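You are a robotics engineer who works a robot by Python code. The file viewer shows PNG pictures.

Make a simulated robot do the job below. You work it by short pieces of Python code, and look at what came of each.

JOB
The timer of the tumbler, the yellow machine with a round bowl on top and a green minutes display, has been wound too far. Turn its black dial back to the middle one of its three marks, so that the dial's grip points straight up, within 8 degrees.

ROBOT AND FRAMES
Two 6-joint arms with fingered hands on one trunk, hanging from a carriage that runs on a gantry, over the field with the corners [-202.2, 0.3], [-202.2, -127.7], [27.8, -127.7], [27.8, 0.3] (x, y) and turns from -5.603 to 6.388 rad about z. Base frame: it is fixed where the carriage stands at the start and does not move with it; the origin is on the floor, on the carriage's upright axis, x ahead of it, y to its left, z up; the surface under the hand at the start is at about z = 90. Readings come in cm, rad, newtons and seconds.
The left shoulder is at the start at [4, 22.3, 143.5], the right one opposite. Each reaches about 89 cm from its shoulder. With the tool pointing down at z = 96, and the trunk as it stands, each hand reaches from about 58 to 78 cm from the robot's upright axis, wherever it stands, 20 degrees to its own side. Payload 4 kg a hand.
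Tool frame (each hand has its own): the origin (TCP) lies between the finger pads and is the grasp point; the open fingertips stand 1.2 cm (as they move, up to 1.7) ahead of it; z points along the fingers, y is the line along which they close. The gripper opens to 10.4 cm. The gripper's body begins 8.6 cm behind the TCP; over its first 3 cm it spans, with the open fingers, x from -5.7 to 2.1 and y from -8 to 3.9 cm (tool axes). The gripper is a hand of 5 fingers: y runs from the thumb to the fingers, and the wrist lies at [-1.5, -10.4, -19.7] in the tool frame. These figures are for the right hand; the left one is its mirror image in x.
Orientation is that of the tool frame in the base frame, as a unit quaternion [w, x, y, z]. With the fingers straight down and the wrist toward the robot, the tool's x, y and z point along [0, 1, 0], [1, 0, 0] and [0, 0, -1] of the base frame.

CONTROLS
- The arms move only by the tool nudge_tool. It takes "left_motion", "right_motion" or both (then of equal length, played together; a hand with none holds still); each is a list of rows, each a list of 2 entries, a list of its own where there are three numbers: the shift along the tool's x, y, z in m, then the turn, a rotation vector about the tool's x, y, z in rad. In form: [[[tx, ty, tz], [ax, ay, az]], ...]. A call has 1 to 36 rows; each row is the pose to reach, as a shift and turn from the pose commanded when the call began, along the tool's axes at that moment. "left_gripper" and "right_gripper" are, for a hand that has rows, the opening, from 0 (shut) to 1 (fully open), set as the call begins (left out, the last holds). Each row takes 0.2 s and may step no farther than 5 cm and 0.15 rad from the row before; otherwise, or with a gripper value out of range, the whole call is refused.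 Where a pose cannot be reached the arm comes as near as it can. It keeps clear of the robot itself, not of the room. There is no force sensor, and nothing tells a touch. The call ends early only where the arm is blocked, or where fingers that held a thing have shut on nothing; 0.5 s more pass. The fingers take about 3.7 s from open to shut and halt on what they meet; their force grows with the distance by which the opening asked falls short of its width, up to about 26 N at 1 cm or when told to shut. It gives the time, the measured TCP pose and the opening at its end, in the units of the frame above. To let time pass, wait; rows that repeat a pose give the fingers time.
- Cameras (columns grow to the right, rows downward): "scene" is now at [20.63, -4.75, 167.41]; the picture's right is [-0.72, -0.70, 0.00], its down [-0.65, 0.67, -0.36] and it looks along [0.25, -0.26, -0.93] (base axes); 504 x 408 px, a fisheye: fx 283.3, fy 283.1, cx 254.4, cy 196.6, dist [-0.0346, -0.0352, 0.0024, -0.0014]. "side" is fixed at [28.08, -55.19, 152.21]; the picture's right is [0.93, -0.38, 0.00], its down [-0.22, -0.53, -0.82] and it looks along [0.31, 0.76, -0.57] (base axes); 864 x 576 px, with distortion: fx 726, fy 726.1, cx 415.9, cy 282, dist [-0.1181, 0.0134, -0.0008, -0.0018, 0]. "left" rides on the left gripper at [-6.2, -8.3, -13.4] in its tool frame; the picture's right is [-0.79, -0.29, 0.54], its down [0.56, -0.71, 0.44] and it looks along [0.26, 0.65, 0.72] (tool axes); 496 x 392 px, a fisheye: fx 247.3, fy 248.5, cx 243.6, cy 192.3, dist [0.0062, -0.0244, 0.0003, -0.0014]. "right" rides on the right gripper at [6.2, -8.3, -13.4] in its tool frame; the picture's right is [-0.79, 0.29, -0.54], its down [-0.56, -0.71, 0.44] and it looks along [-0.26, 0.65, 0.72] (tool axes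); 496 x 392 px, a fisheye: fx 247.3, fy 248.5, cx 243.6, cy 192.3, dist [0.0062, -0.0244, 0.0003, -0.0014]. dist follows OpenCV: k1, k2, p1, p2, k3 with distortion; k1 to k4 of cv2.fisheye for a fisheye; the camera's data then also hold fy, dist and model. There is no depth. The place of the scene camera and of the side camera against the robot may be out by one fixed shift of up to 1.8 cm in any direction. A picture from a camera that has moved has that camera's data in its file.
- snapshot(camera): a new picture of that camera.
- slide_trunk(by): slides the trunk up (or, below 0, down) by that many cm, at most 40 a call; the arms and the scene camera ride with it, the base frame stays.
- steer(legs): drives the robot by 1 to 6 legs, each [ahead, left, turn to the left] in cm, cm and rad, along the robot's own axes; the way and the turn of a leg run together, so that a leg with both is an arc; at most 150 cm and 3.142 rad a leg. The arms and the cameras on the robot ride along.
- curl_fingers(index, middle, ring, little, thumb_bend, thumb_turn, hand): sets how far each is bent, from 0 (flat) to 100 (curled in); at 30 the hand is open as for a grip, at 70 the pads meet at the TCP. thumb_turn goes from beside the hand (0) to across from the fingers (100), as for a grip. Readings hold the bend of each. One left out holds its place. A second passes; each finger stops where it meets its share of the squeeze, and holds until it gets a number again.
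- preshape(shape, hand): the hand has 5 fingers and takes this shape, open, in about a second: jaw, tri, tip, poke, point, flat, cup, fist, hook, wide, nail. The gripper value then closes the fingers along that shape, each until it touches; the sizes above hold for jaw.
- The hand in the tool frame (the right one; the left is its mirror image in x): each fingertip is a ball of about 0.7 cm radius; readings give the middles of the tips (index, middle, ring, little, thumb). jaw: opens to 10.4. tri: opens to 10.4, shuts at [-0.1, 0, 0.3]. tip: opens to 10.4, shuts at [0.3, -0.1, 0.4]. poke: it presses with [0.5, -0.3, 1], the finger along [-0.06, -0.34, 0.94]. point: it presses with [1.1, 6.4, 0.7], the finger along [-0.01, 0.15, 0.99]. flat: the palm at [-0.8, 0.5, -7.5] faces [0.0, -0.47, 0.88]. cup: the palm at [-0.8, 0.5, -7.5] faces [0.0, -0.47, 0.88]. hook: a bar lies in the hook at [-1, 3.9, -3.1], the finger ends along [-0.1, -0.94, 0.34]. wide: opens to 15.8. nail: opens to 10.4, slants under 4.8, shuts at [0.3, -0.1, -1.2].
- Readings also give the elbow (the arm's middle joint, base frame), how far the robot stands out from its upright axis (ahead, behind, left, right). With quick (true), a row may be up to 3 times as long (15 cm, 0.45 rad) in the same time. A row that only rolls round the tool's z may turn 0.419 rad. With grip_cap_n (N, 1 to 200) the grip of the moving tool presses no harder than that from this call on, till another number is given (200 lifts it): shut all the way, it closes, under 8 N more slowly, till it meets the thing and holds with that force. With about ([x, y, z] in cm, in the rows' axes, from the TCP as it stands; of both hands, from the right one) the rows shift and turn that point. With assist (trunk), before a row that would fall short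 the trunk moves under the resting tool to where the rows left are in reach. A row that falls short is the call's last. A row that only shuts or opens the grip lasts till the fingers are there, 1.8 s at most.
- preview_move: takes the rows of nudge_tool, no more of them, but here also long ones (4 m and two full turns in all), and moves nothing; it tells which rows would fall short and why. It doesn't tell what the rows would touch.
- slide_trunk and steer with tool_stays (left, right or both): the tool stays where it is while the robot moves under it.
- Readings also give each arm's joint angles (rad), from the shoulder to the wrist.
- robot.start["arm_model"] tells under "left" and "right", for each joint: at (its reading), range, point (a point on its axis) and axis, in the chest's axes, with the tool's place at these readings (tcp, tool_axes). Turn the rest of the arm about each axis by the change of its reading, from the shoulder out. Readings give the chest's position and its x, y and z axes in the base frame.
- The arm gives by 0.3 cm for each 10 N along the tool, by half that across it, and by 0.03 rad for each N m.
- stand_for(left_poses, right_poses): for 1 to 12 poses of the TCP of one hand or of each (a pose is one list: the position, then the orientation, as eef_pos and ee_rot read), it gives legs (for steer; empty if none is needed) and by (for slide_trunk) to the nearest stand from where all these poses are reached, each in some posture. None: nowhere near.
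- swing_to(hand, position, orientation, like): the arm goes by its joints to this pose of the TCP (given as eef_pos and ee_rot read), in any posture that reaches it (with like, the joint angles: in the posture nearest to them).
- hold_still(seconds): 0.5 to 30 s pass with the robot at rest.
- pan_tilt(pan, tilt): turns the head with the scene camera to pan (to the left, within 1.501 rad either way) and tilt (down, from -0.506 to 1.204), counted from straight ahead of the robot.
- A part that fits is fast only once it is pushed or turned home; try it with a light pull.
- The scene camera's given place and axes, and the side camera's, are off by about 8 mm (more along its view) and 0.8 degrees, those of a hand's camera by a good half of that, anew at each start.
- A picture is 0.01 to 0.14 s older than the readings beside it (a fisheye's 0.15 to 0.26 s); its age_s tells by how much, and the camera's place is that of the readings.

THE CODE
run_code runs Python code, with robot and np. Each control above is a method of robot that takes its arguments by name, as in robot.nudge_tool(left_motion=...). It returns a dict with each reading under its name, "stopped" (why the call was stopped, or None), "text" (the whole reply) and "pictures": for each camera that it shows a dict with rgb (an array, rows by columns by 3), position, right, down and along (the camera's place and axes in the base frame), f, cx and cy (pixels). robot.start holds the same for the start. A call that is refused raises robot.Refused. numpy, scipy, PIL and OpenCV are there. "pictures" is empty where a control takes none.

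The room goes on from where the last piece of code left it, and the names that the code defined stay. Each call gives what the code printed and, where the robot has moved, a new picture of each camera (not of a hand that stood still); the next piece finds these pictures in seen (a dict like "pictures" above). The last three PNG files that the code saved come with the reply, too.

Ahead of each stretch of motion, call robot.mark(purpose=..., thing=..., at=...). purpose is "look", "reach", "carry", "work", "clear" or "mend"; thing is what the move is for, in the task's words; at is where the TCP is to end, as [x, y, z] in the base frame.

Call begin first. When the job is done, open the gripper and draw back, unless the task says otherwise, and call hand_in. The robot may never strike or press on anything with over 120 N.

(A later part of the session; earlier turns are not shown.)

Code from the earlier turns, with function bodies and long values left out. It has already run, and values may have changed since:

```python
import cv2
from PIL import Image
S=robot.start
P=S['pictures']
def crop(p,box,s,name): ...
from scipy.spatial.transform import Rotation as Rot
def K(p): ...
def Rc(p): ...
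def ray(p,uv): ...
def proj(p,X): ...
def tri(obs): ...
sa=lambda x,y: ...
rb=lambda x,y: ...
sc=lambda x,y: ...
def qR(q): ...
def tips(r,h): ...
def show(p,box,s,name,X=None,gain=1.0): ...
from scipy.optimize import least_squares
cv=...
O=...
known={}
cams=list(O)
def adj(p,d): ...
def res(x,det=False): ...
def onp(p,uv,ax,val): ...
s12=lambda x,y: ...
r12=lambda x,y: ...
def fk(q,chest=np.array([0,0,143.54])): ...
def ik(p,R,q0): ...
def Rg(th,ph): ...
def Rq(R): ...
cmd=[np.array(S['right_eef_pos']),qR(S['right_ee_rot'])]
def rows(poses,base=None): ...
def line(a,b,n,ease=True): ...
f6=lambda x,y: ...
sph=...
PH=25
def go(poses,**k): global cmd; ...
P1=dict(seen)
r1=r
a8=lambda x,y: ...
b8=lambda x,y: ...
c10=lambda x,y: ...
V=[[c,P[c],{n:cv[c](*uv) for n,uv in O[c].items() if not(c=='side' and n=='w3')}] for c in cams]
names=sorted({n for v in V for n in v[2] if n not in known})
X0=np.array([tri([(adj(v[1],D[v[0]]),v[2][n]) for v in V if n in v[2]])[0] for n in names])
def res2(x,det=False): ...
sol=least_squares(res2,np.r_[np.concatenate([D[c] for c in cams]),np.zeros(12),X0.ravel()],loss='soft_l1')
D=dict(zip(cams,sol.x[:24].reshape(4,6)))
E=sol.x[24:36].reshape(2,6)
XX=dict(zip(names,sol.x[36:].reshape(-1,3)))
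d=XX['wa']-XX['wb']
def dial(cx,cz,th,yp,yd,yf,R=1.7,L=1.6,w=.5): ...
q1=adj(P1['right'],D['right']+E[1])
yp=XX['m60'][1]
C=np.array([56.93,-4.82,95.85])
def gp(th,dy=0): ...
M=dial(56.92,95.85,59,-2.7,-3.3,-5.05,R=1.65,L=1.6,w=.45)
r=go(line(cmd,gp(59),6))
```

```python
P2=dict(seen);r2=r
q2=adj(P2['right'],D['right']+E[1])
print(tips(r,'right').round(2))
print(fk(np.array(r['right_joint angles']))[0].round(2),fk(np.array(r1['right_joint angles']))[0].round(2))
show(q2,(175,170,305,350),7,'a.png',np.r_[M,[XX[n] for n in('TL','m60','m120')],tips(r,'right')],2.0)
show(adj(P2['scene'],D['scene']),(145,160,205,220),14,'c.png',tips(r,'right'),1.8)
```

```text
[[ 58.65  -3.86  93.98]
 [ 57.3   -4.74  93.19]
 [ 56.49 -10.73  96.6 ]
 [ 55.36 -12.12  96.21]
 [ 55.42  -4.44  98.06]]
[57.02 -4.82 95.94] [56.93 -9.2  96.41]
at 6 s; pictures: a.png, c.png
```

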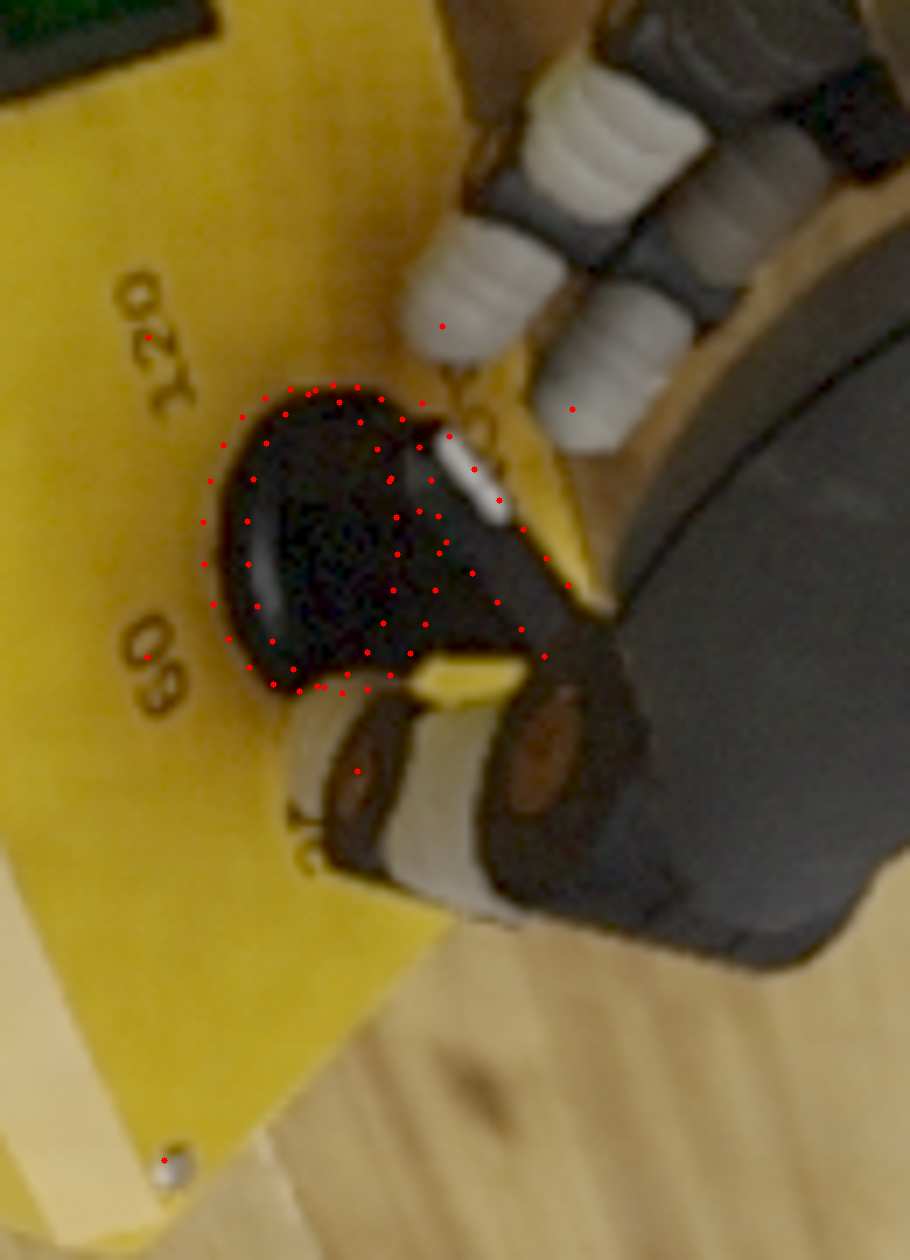

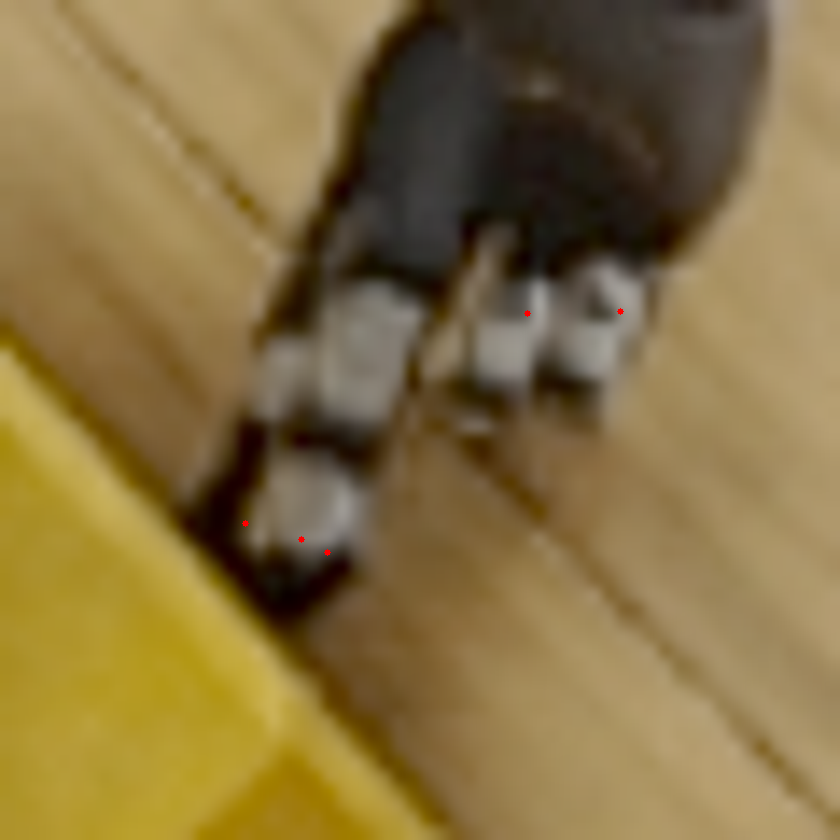

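```python
r=go([tuple(cmd)],right_gripper=0.0,grip_cap_n=14)
```

```text
stopped None
t 8.7
right_eef_pos [56.89, -4.67, 95.93]
right_ee_rot [-0.623, 0.706, 0.333, 0.037]
right_width 1.04
right_shape tri
right_bend [65.0, 69.0, 99.0, 100.0, 65.0, 100.0]
right_fingertips [[0.68, 1.5, 0.28], [-1.04, 0.83, 0.42], [-2.57, -0.73, -6.16], [-4.19, -1.01, -6.67], [-0.11, -1.47, 0.33]]
right_joint angles [0.646, -0.059, 0.0, 0.86, 0.763, -1.478, 0.867]
right_elbow [27.11, -20.43, 117.85]
right joints allow a turn about the tool's z of [0.349, -0.873]
chest position [0.0, -0.07, 143.54]
err [-0.25  0.15 -0.05] [-0.1  -0.12  0.08]
at 9 s; pictures: scene, right, side
```

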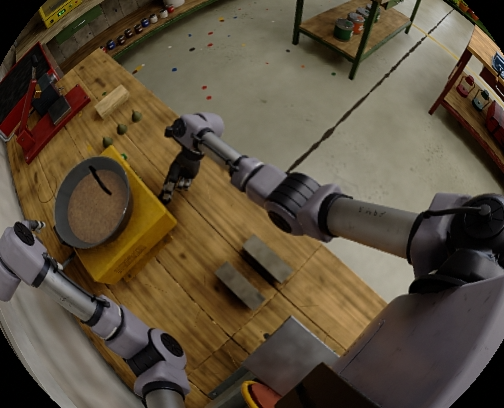

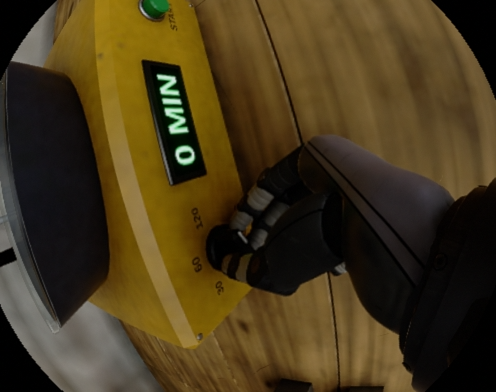

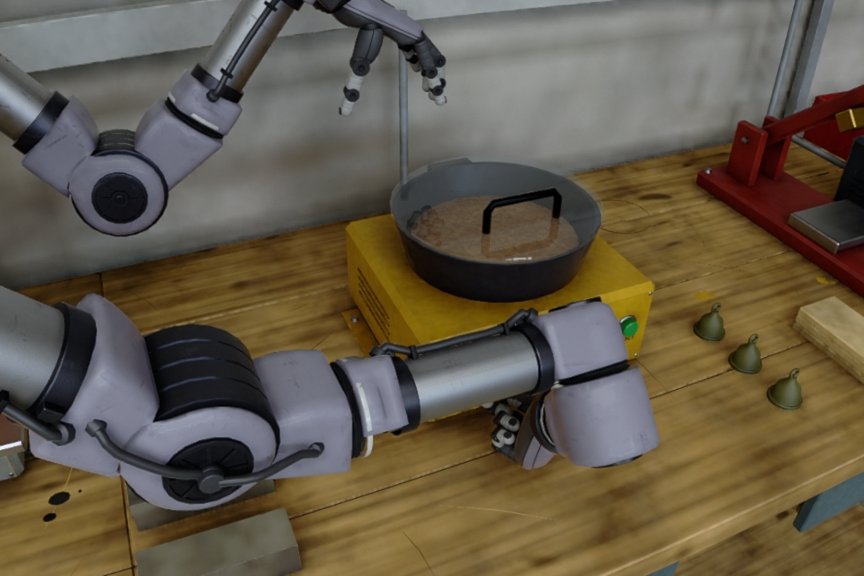

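```python
P3=dict(seen);r3=r
q3=adj(P3['right'],D['right']+E[1])
print(tips(r,'right').round(2))
show(q3,(185,190,295,300),9,'a.png',tips(r,'right'),2.2)
show(q2,(185,190,295,300),9,'b.png',None,2.2)
ss=np.linspace(0,1,15)[1:];ss=ss*ss*(3-2*ss)
turn=[gp(59*(1-s)) for s in ss]
print(robot.preview_move(right_motion=rows(turn))['text'])
```

```text
[[ 58.09  -4.13  94.9 ]
 [ 56.36  -4.73  94.64]
 [ 56.76 -11.34  96.71]
 [ 55.54 -12.49  96.3 ]
 [ 55.93  -4.42  97.06]]
every row is in reach
right fingertips at the last pose, as now bent (base frame): [[58.3, -4.2, 96.7], [57.6, -4.8, 95.1], [56.1, -11.4, 96.4], [55.8, -12.6, 95.2], [55.3, -4.5, 95.9]]
at 9 s; pictures: scene, side, a.png, b.png
```

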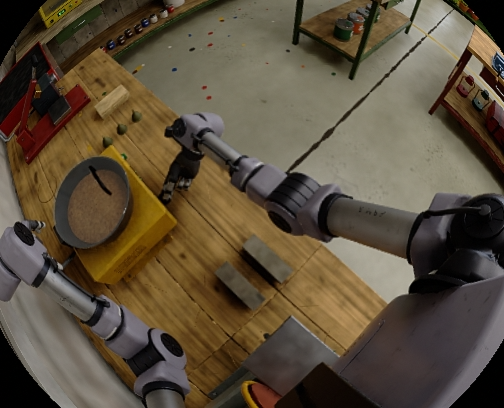

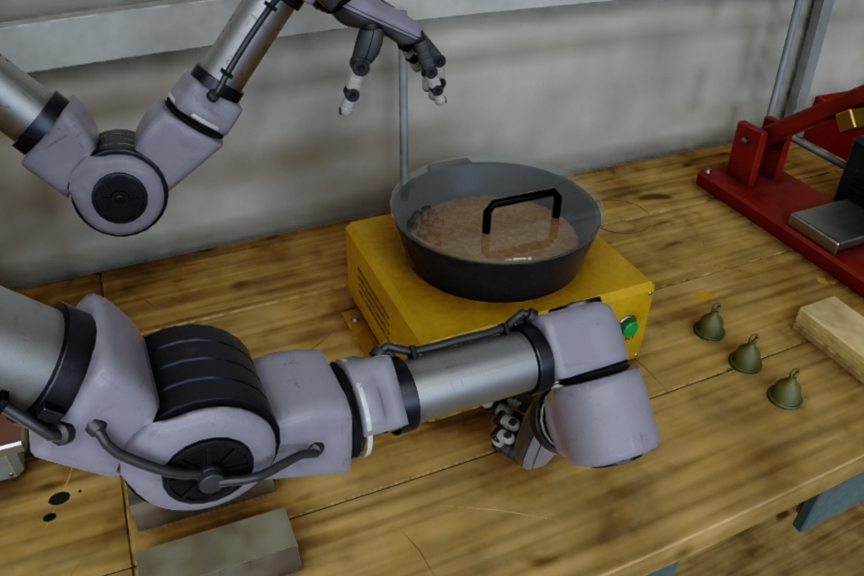

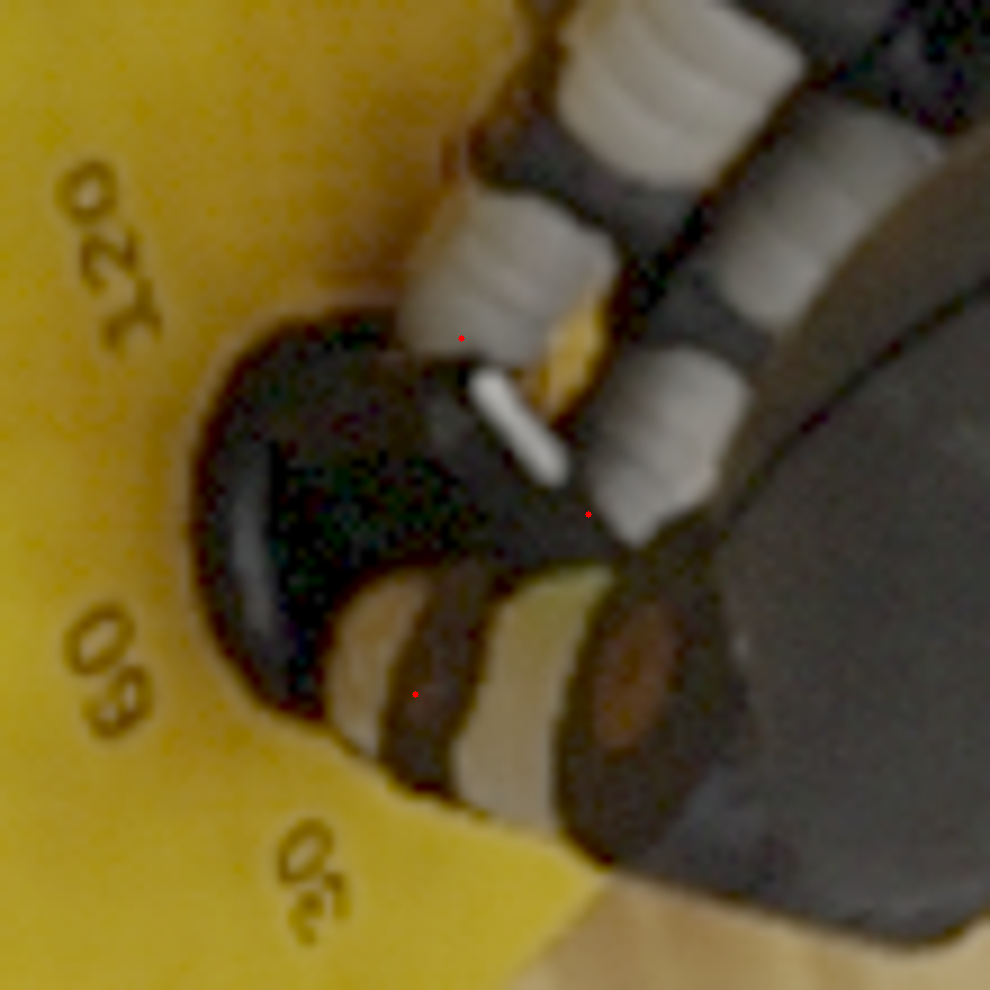

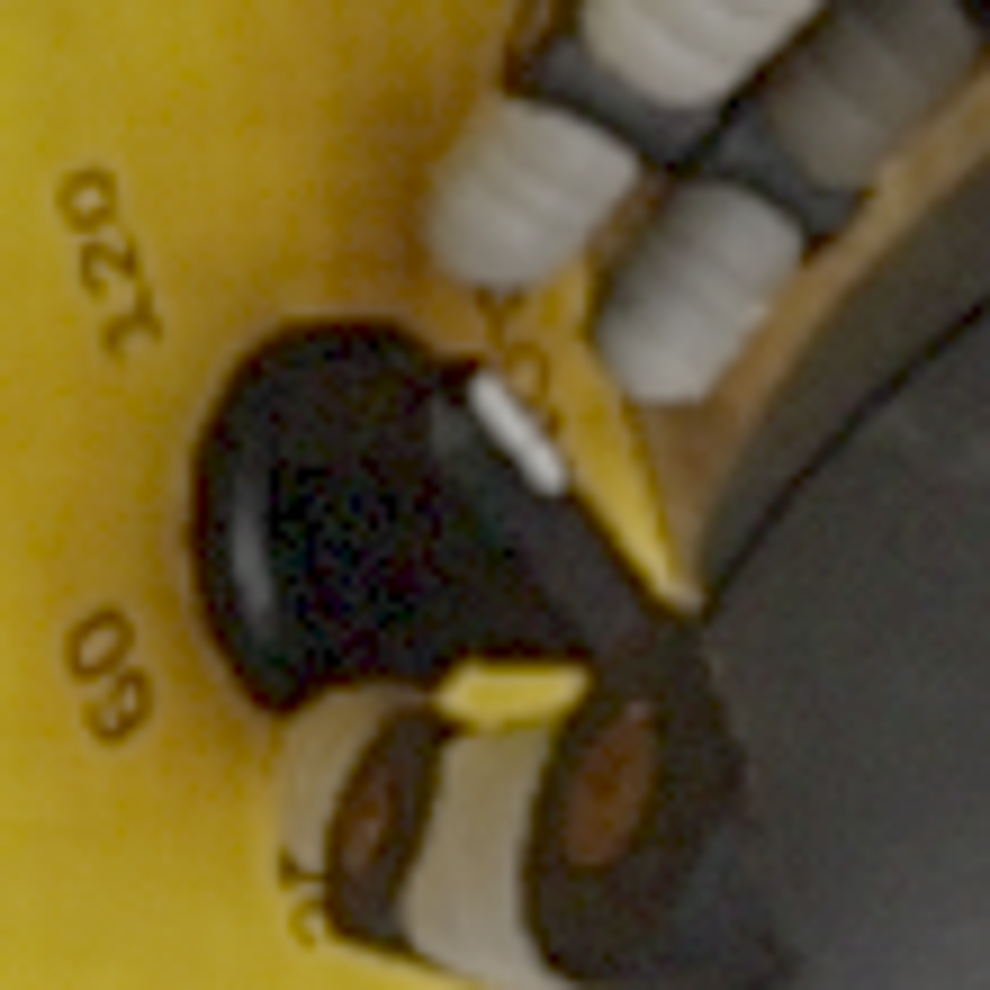

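```python
def rings(p,T,rad):
    o=[]
    for X,rr in zip(T,rad):
        d=X-p['position'];d/=np.linalg.norm(d);a=np.cross(d,[0,0,1]);a/=np.linalg.norm(a);b=np.cross(d,a)
        o+=[X+rr*(a*np.cos(t)+b*np.sin(t)) for t in np.linspace(0,6.283,16,endpoint=False)]+[X]
    return np.array(o)
q0=adj(P['right'],D['right']);rad=[.7,.7,.7,.6,.8]
show(q0,(185,150,315,350),7,'a.png',rings(q0,tips(S,'right'),rad),1.5)
qs=adj(P3['side'],D['side'])
show(qs,(460,380,570,480),10,'b.png',rings(qs,tips(r3,'right'),rad),1.8)
qs=adj(P3['scene'],D['scene'])
show(qs,(145,160,205,220),16,'c.png',rings(qs,tips(r3,'right'),rad),1.8)
```

```text
at 9 s; pictures: a.png, b.png, c.png
```

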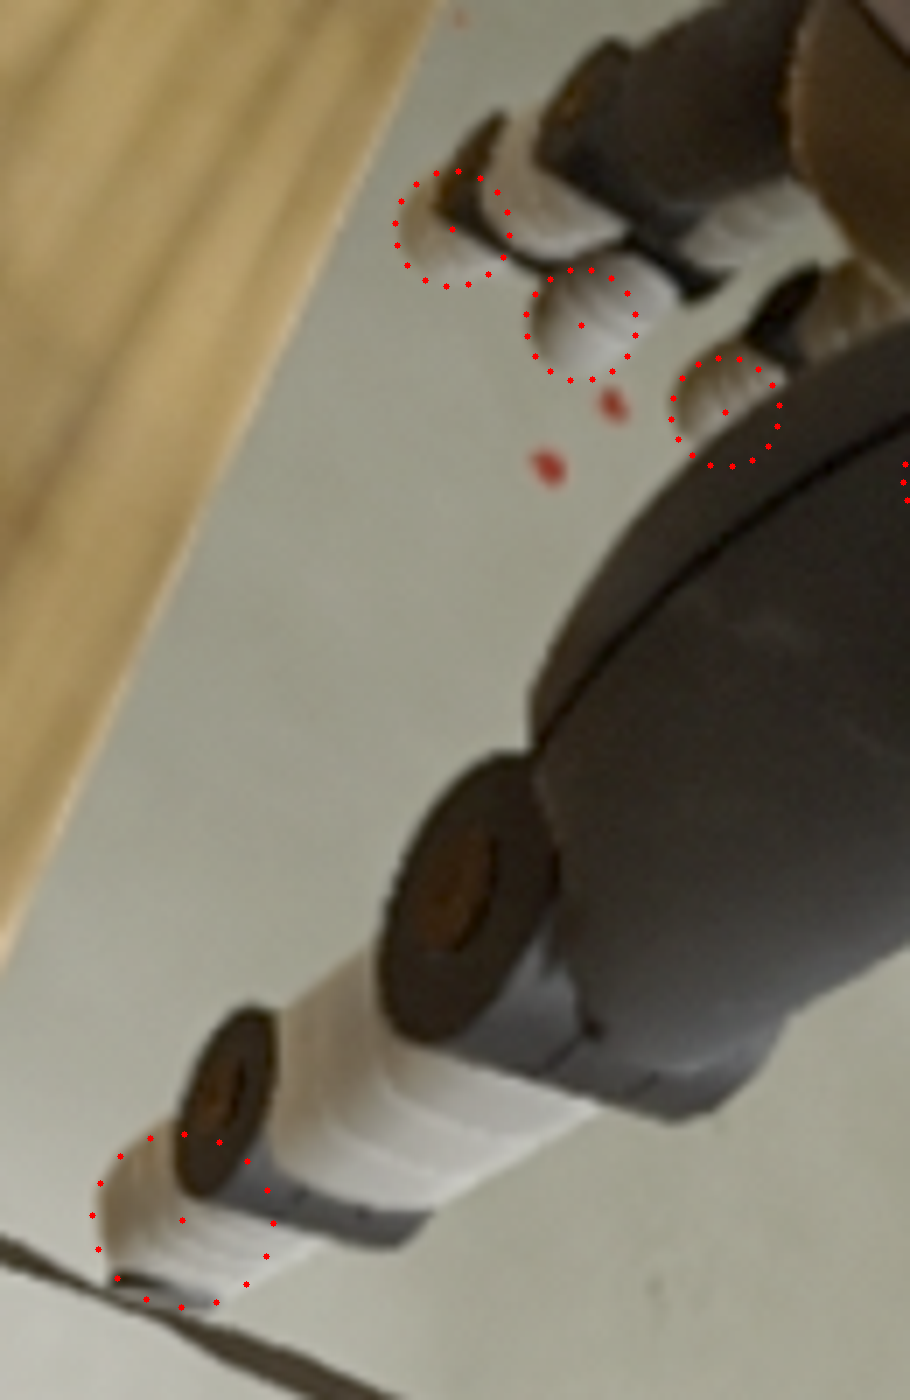

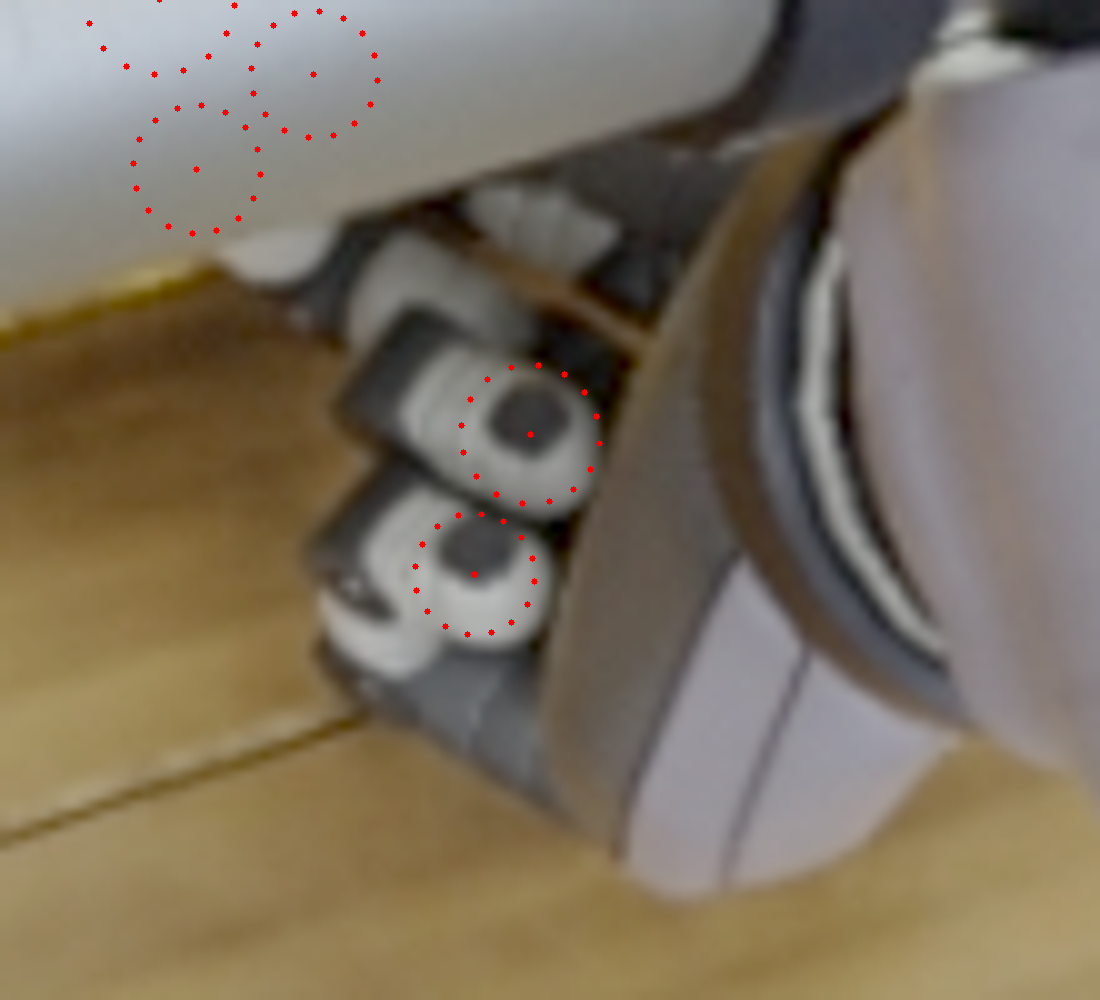

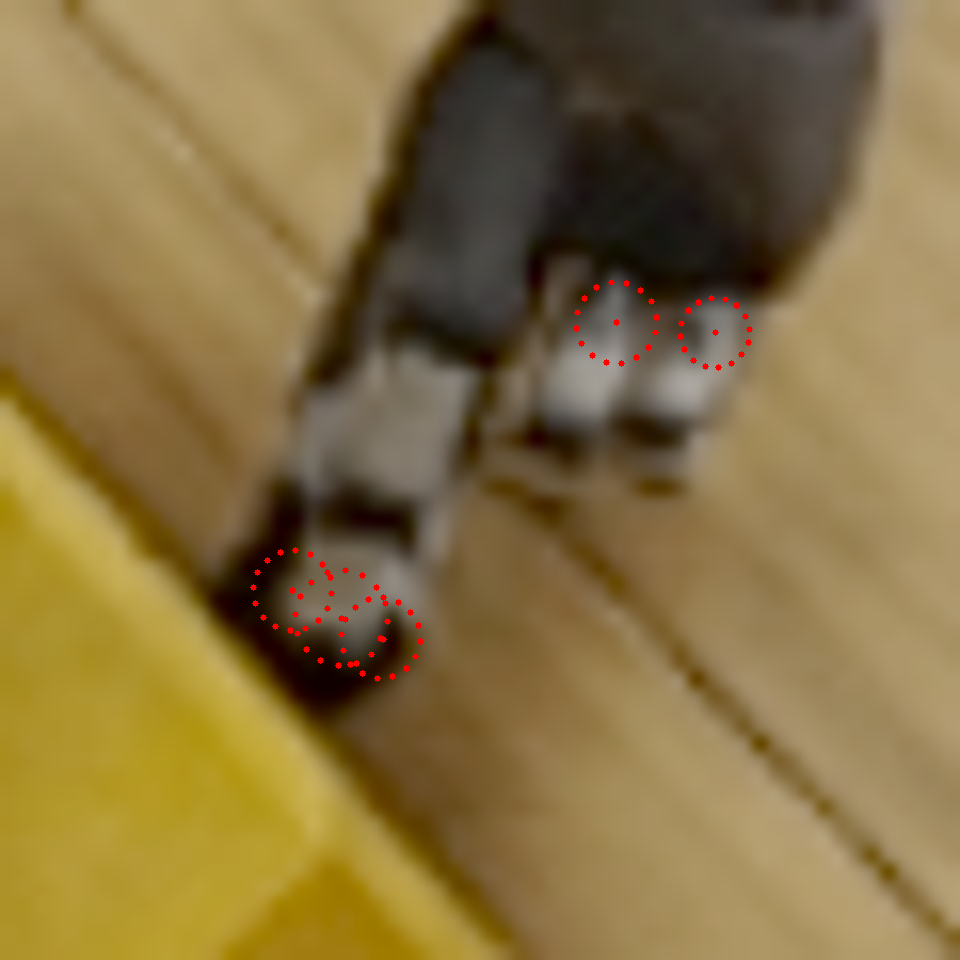

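```python
C2=C+.2*np.array([-.515,0,.857]);g0=gp(59)
def tp(th,dy=0):
    Ry=Rot.from_rotvec([0,np.radians(th-59),0]).as_matrix()
    return (C2+Ry@(g0[0]-C2)+np.array([0,dy,0]),Ry@g0[1])
turn=[tp(59*(1-s),-.15*min(1,(i+1)/3)) for i,s in enumerate(ss)]
robot.mark(purpose='work',thing="the tumbler's black dial",at=turn[-1][0].tolist())
r=go(turn)
```

```text
stopped None
t 11.8
right_eef_pos [57.02, -4.82, 96.18]
right_ee_rot [-0.381, 0.596, 0.595, 0.381]
right_width 0.79
right_shape tri
right_bend [65.0, 70.0, 100.0, 100.0, 67.0, 100.0]
right_fingertips [[0.7, 1.46, 0.35], [-1.04, 0.7, 0.42], [-2.67, -0.39, -6.54], [-4.32, -0.62, -6.94], [0.01, -1.08, 0.16]]
right_joint angles [0.248, -0.038, 0.0, 1.353, 1.075, -0.93, 0.042]
right_elbow [15.31, -20.82, 110.71]
right joints allow a turn about the tool's z of [2.269, -0.698]
chest position [-0.03, -0.04, 143.54]
err [-0.01  0.15 -0.09] [ 0.22  0.04 -0.07]
at 12 s; pictures: scene, right, side
```

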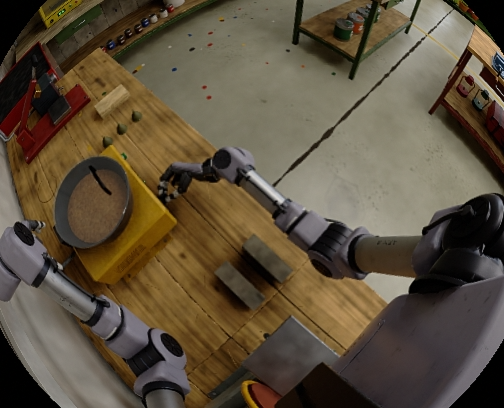

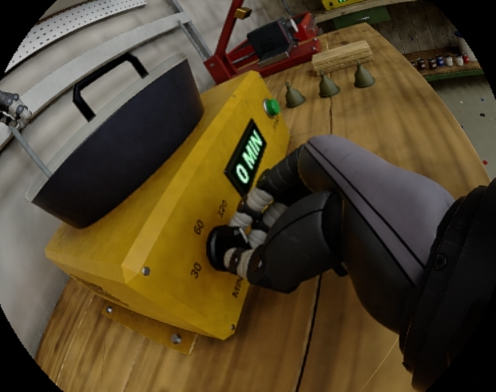

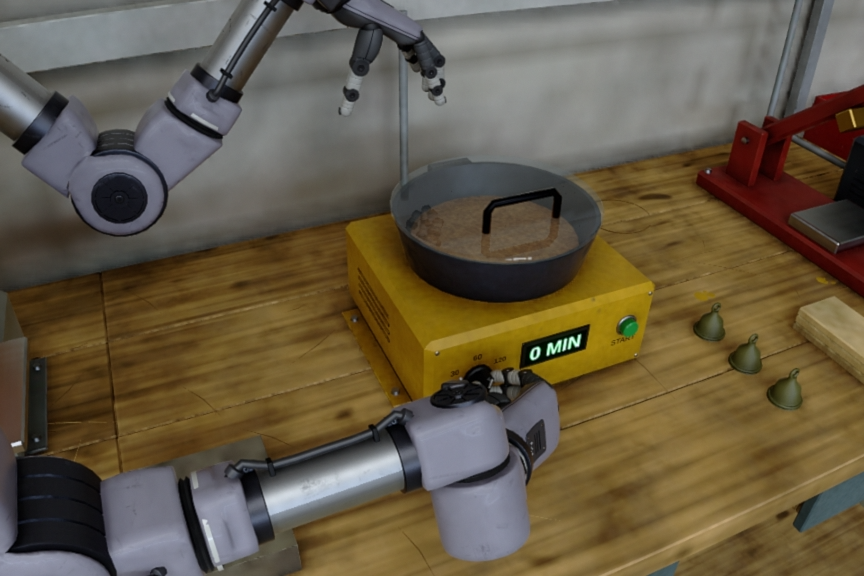

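```python
P4=dict(seen);r4=r
q4=adj(P4['right'],D['right'])
def ptr(th,y=-5.45):
    g=np.array([np.sin(np.radians(th)),0,np.cos(np.radians(th))]);return np.array([np.array([56.92,y,95.9])+g*a for a in(.4,1,1.6)])
mk=np.array([XX[n] for n in('TL','BL','m30','m60','m120')])
show(q4,(185,190,295,300),9,'a.png',np.r_[mk,ptr(0)],2.2)
show(adj(P4['side'],D['side']),(445,345,525,410),14,'b.png',np.r_[mk,ptr(0)],2.0)
show(adj(P4['scene'],D['scene']),(145,160,205,220),14,'c.png',ptr(0),1.8)
```

```text
at 12 s; pictures: a.png, b.png, c.png
```

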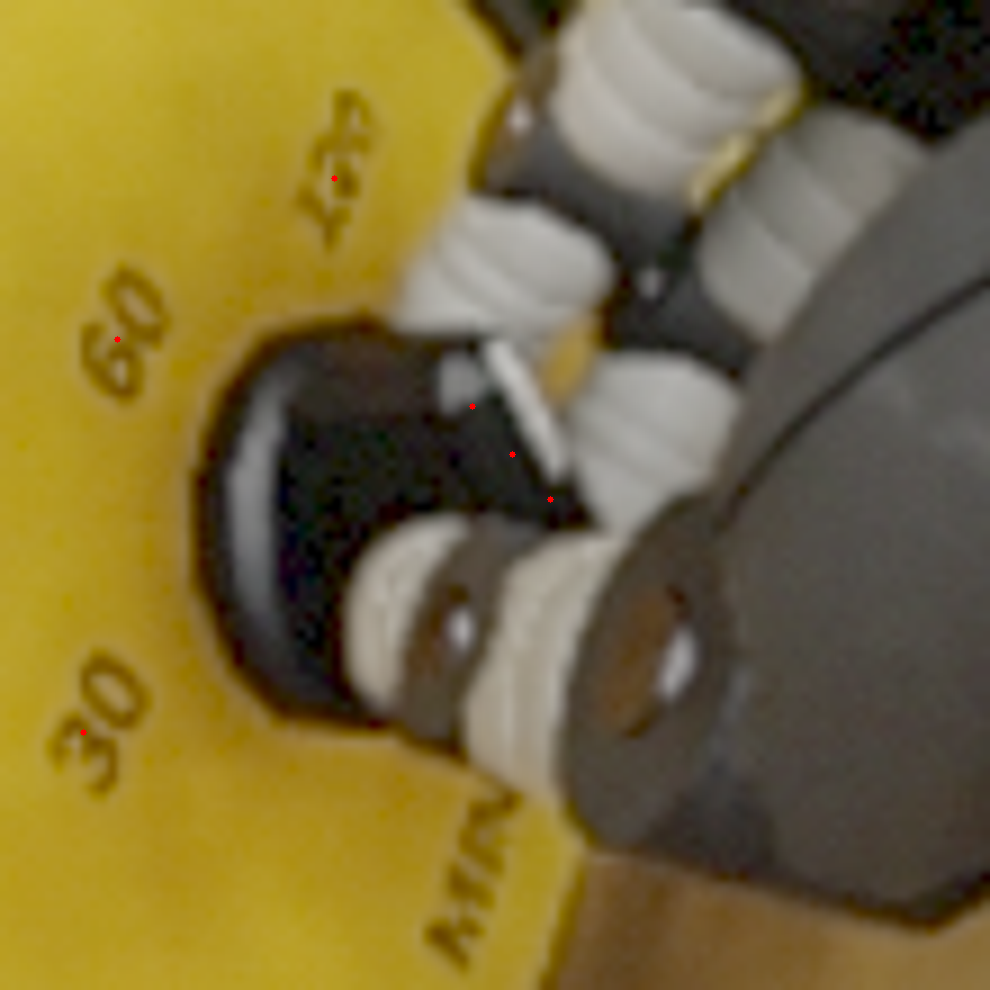

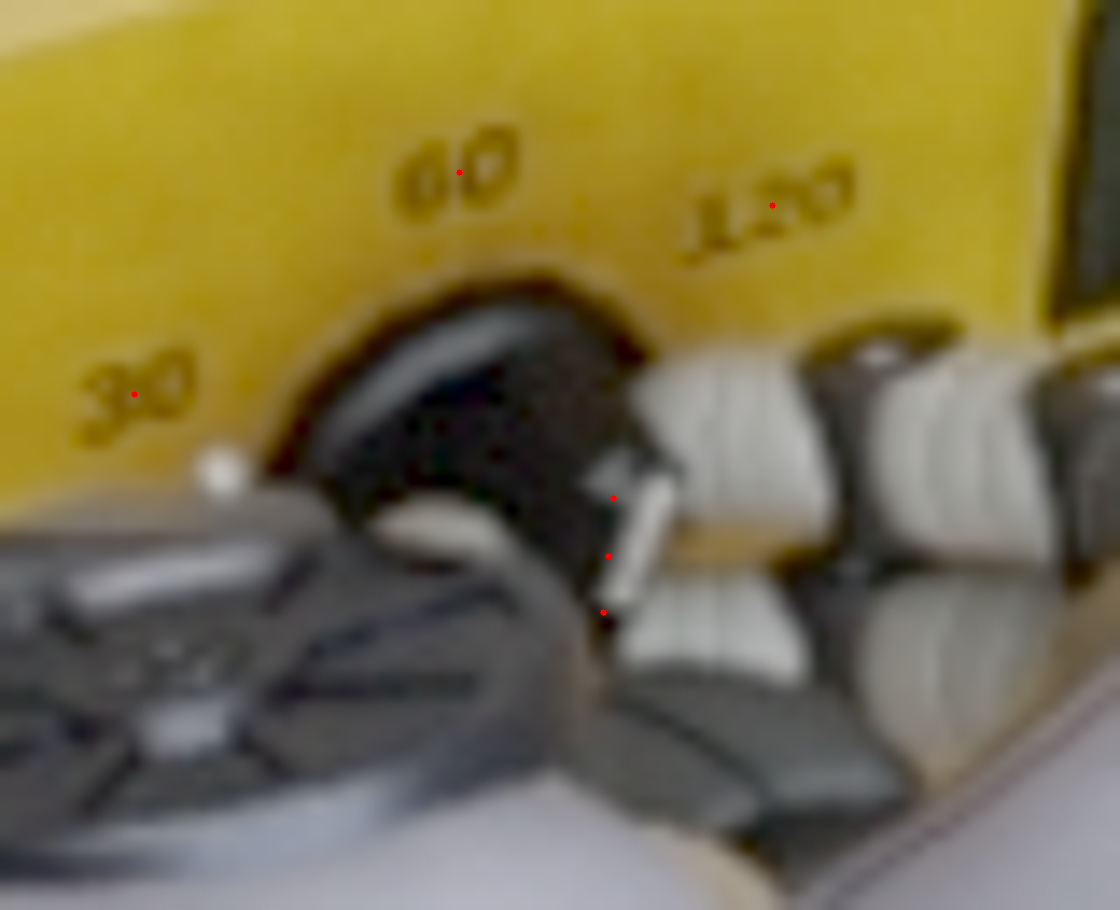

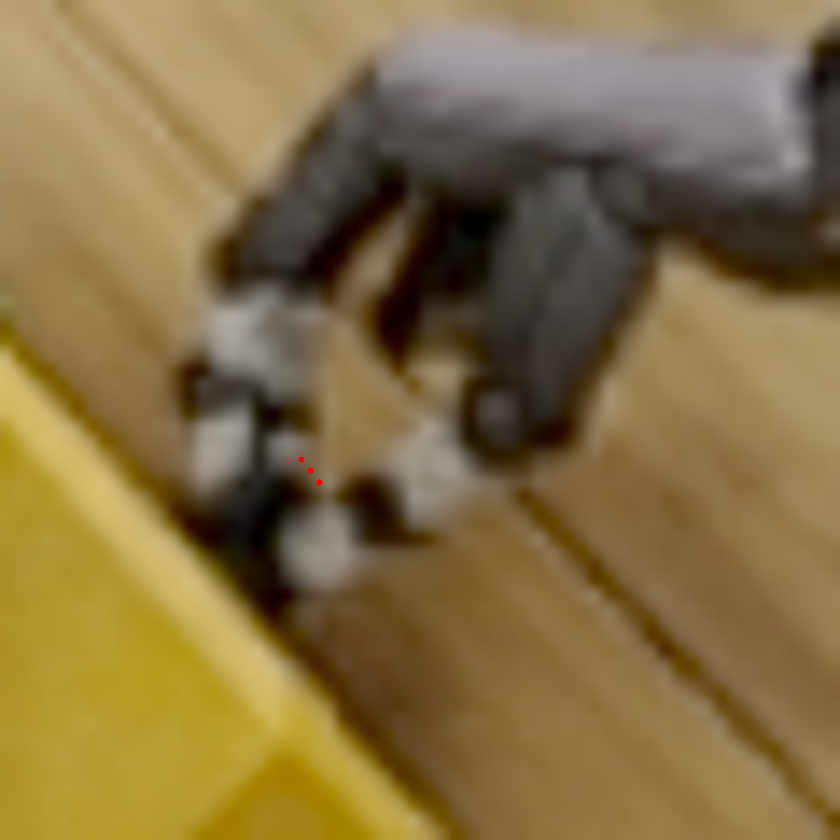

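```python
def rect(p,y=-5.45,h=2.5,n=500,gain=1.8):
    xs=np.linspace(-h,h,n);X,Z=np.meshgrid(56.92+xs,95.9-xs)
    uv=proj(p,np.c_[X.ravel(),np.full(X.size,y),Z.ravel()]).astype(np.float32).reshape(n,n,2)
    return cv2.remap(p['rgb'],uv[...,0],uv[...,1],cv2.INTER_CUBIC)
def ridge(im,guess,h=2.5,n=500):
    # best fitting bright line near the guess
    from scipy.ndimage import map_coordinates as mc
    G=im[...,2].astype(float);best=None
    for th in np.arange(guess-22,guess+22,.5):
        g=np.array([np.sin(np.radians(th)),np.cos(np.radians(th))]);nn=np.array([g[1],-g[0]])
        a=np.linspace(.6,1.4,25)
        for o in np.arange(-.4,.4,.01):
            f=lambda oo:mc(G,[(h-(a*g[1]+oo*nn[1]))/(2*h)*(n-1),(h+a*g[0]+oo*nn[0])/(2*h)*(n-1)],order=1).mean()
            s=f(o)-.5*(f(o-.17)+f(o+.17))
            if best is None or s>best[0]:best=(s,th,o)
    return np.round(best,2)
def panel(ps,name,gs):
    o=[]
    for p,g in zip(ps,gs):
        im=rect(p);print(ridge(im,g));im=(255*(im/255.)**(1/1.8)).astype(np.uint8)
        im[::8,250]=(255,0,0);im[250,::8]=(255,0,0);o.append(im)
    Image.fromarray(np.hstack(o)).save(name)
panel([q4,adj(P4['side'],D['side'])],'a.png',[12,12])
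panel([q1,q3,adj(P['side'],D['side'])],'b.png',[59]*3)
```

```text
[63.74 12.    0.24]
[5.181e+01 1.500e+01 1.000e-02]
[1.0765e+02 5.9000e+01 3.0000e-02]
[68.31 60.    0.15]
[5.474e+01 6.100e+01 1.000e-02]
at 12 s; pictures: a.png, b.png
```

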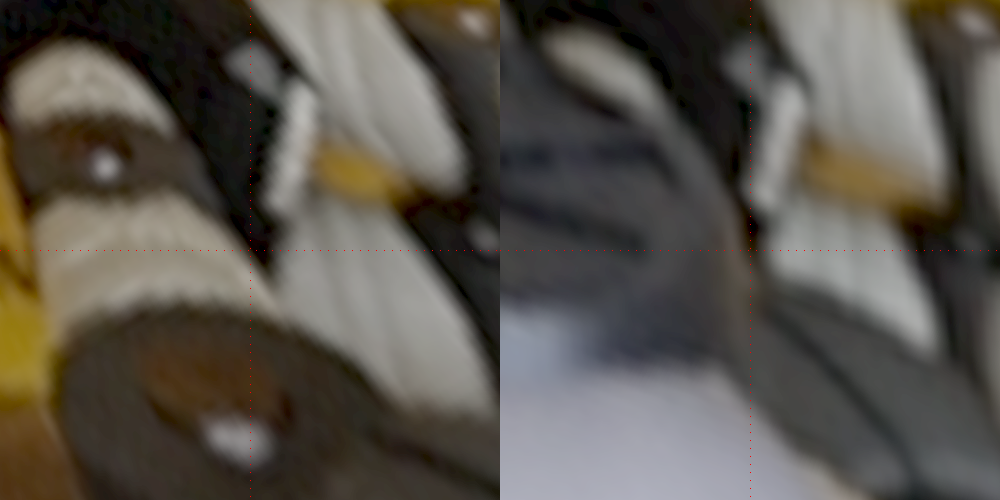

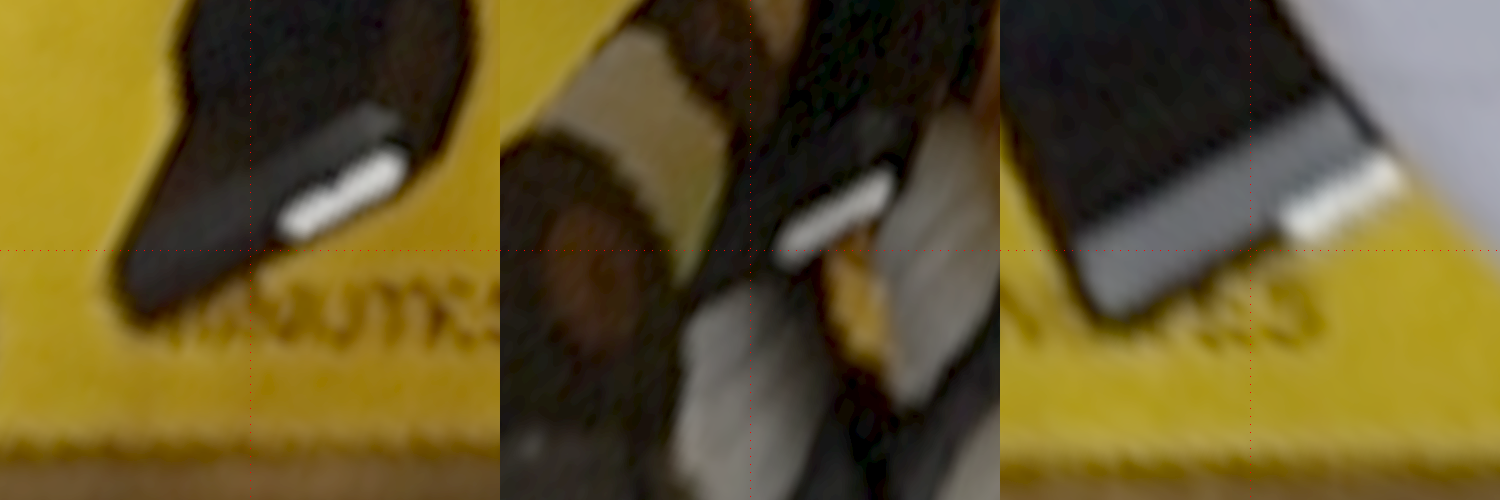

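```python
cap=onp(adj(P['side'],D['side']),(555,346),2,124.8);Lh=-26.37-cap[1];print('cap',cap.round(1),Lh)
s2=np.linspace(0,1,7)[1:];s2=s2*s2*(3-2*s2)
turn=[tp(-14*s,-.15) for s in s2]
qq,e=ik(*turn[-1],r['right_joint angles']);_,_,pp,ax=fk(qq)
low=pp[5][2]+Lh*ax[5][2]-4.6*np.hypot(*ax[5][:2])
cl={n:round((turn[-1][0]+turn[-1][1]@np.array(c))[2]-rr-90,2) for n,(c,rr) in sph.items()}
print(pp[3].round(1),pp[5].round(1),ax[5].round(2),low,cl)
pv=robot.preview_move(right_motion=rows(turn));print(pv['text'])
assert low>92 and min(cl.values())>.8 and 'every row' in pv['text']
robot.mark(purpose='work',thing="the tumbler's black dial",at=turn[-1][0].tolist())
r=go(turn)
```

```text
cap [ 46.9 -29.8 124.8] 3.4303331212743338
[ 14.6 -22.2 110.7] [ 45.1 -23.5 100.6] [-0.03 -0.22 -0.98] 96.19851278132603 {'lPIP': np.float64(3.04), 'lDIP': np.float64(2.86), 'lMCP': np.float64(4.48), 'rPIP': np.float64(4.34), 'mPIP': np.float64(6.64), 'mDIP': np.float64(5.61)}
every row is in reach
right fingertips at the last pose, as now bent (base frame): [[58.2, -4.3, 97.2], [57.8, -5.0, 95.5], [56.4, -12.0, 96.6], [56.4, -13.1, 95.3], [55.8, -4.7, 96.0]]
stopped None
t 13.2
right_eef_pos [56.87, -4.9, 96.23]
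right_ee_rot [-0.305, 0.548, 0.637, 0.449]
right_width 0.79
right_shape tri
right_bend [65.0, 70.0, 100.0, 100.0, 67.0, 100.0]
right_fingertips [[0.7, 1.46, 0.35], [-1.04, 0.7, 0.42], [-2.67, -0.39, -6.54], [-4.32, -0.62, -6.94], [-0.01, -1.09, 0.17]]
right_joint angles [0.216, -0.009, 0.0, 1.326, 1.335, -0.831, -0.328]
right_elbow [14.41, -22.11, 110.83]
right joints allow a turn about the tool's z of [0.873, -0.698]
chest position [0.01, -0.05, 143.54]
err [-0.09  0.07 -0.08] [-0.04  0.26 -0.19]
at 13 s; pictures: scene, right, side
```

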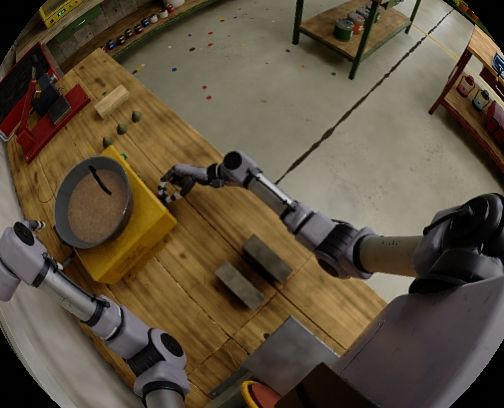

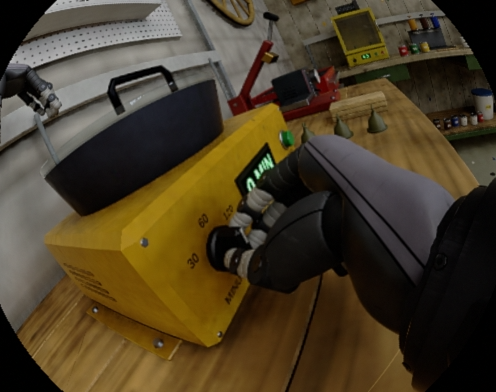

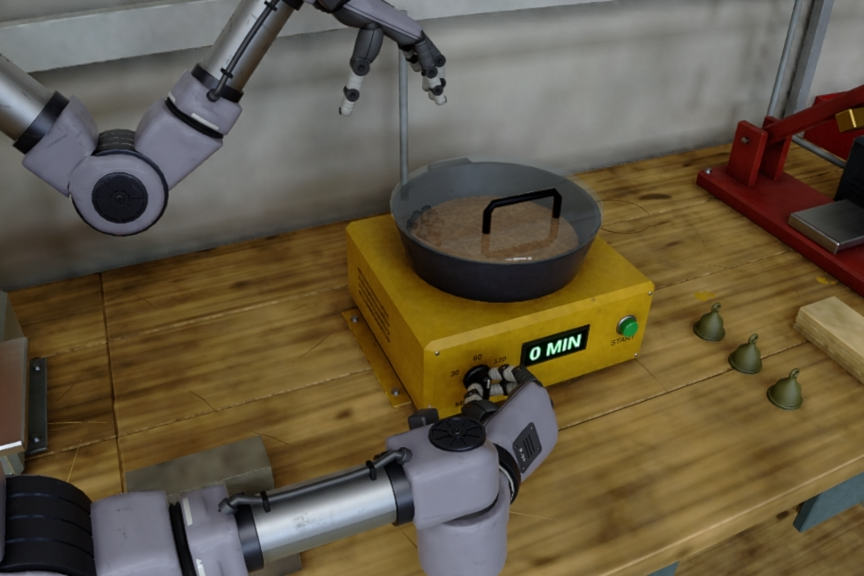

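```python
np.set_printoptions(suppress=True)
P5=dict(seen)
panel([adj(P5['right'],D['right']),adj(P5['side'],D['side'])],'a.png',[0,0])
```

```text
[59.13 -1.5   0.28]
[65.47  1.5  -0.02]
at 13 s; pictures: a.png
```

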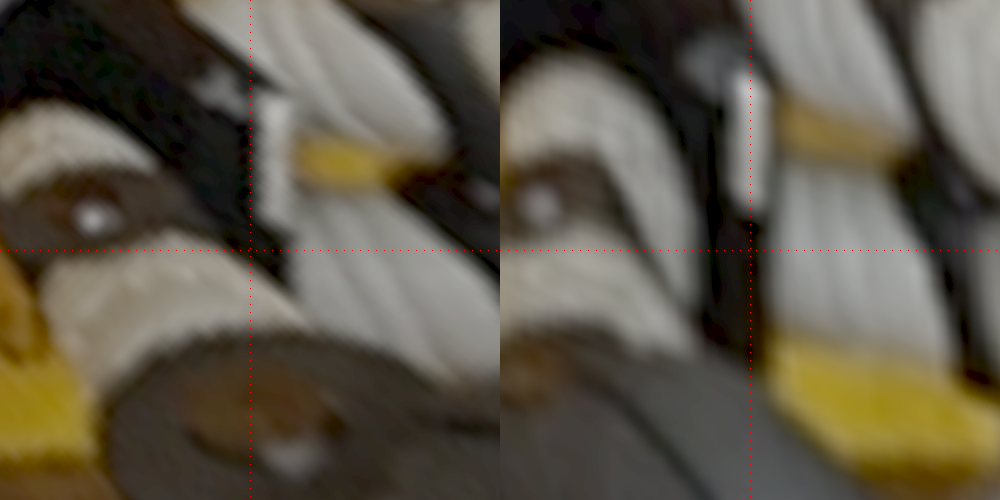

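```python
end=(cmd[0]+np.array([0,-14,4]),cmd[1])
robot.mark(purpose='clear',thing="the tumbler's black dial",at=end[0].tolist())
r=go([tuple(cmd)],right_gripper=0.4)
ps=[robot.snapshot(camera=c)['pictures'][c] for c in('right','side')]
panel([adj(ps[0],D['right']),adj(ps[1],D['side'])],'a.png',[0,0])
```

```text
stopped None
t 14.9
right_eef_pos [56.79, -4.99, 96.32]
right_ee_rot [-0.305, 0.547, 0.638, 0.449]
right_width 4.22
right_shape tri
right_bend [53.0, 54.0, 95.0, 96.0, 54.0, 100.0]
right_fingertips [[0.84, 2.94, 0.36], [-1.0, 2.78, 0.47], [-2.55, -0.73, -5.57], [-4.17, -0.96, -6.18], [-0.08, -2.94, 0.32]]
right_joint angles [0.216, -0.007, 0.0, 1.332, 1.332, -0.836, -0.321]
right_elbow [14.35, -21.94, 110.64]
right joints allow a turn about the tool's z of [0.873, -0.698]
chest position [0.01, -0.06, 143.54]
err [-0.17 -0.02  0.01] [-0.06  0.17 -0.06]
[75.45 -2.5   0.2 ]
[72.16  1.5  -0.03]
at 15 s; pictures: scene, right, side, a.png
```

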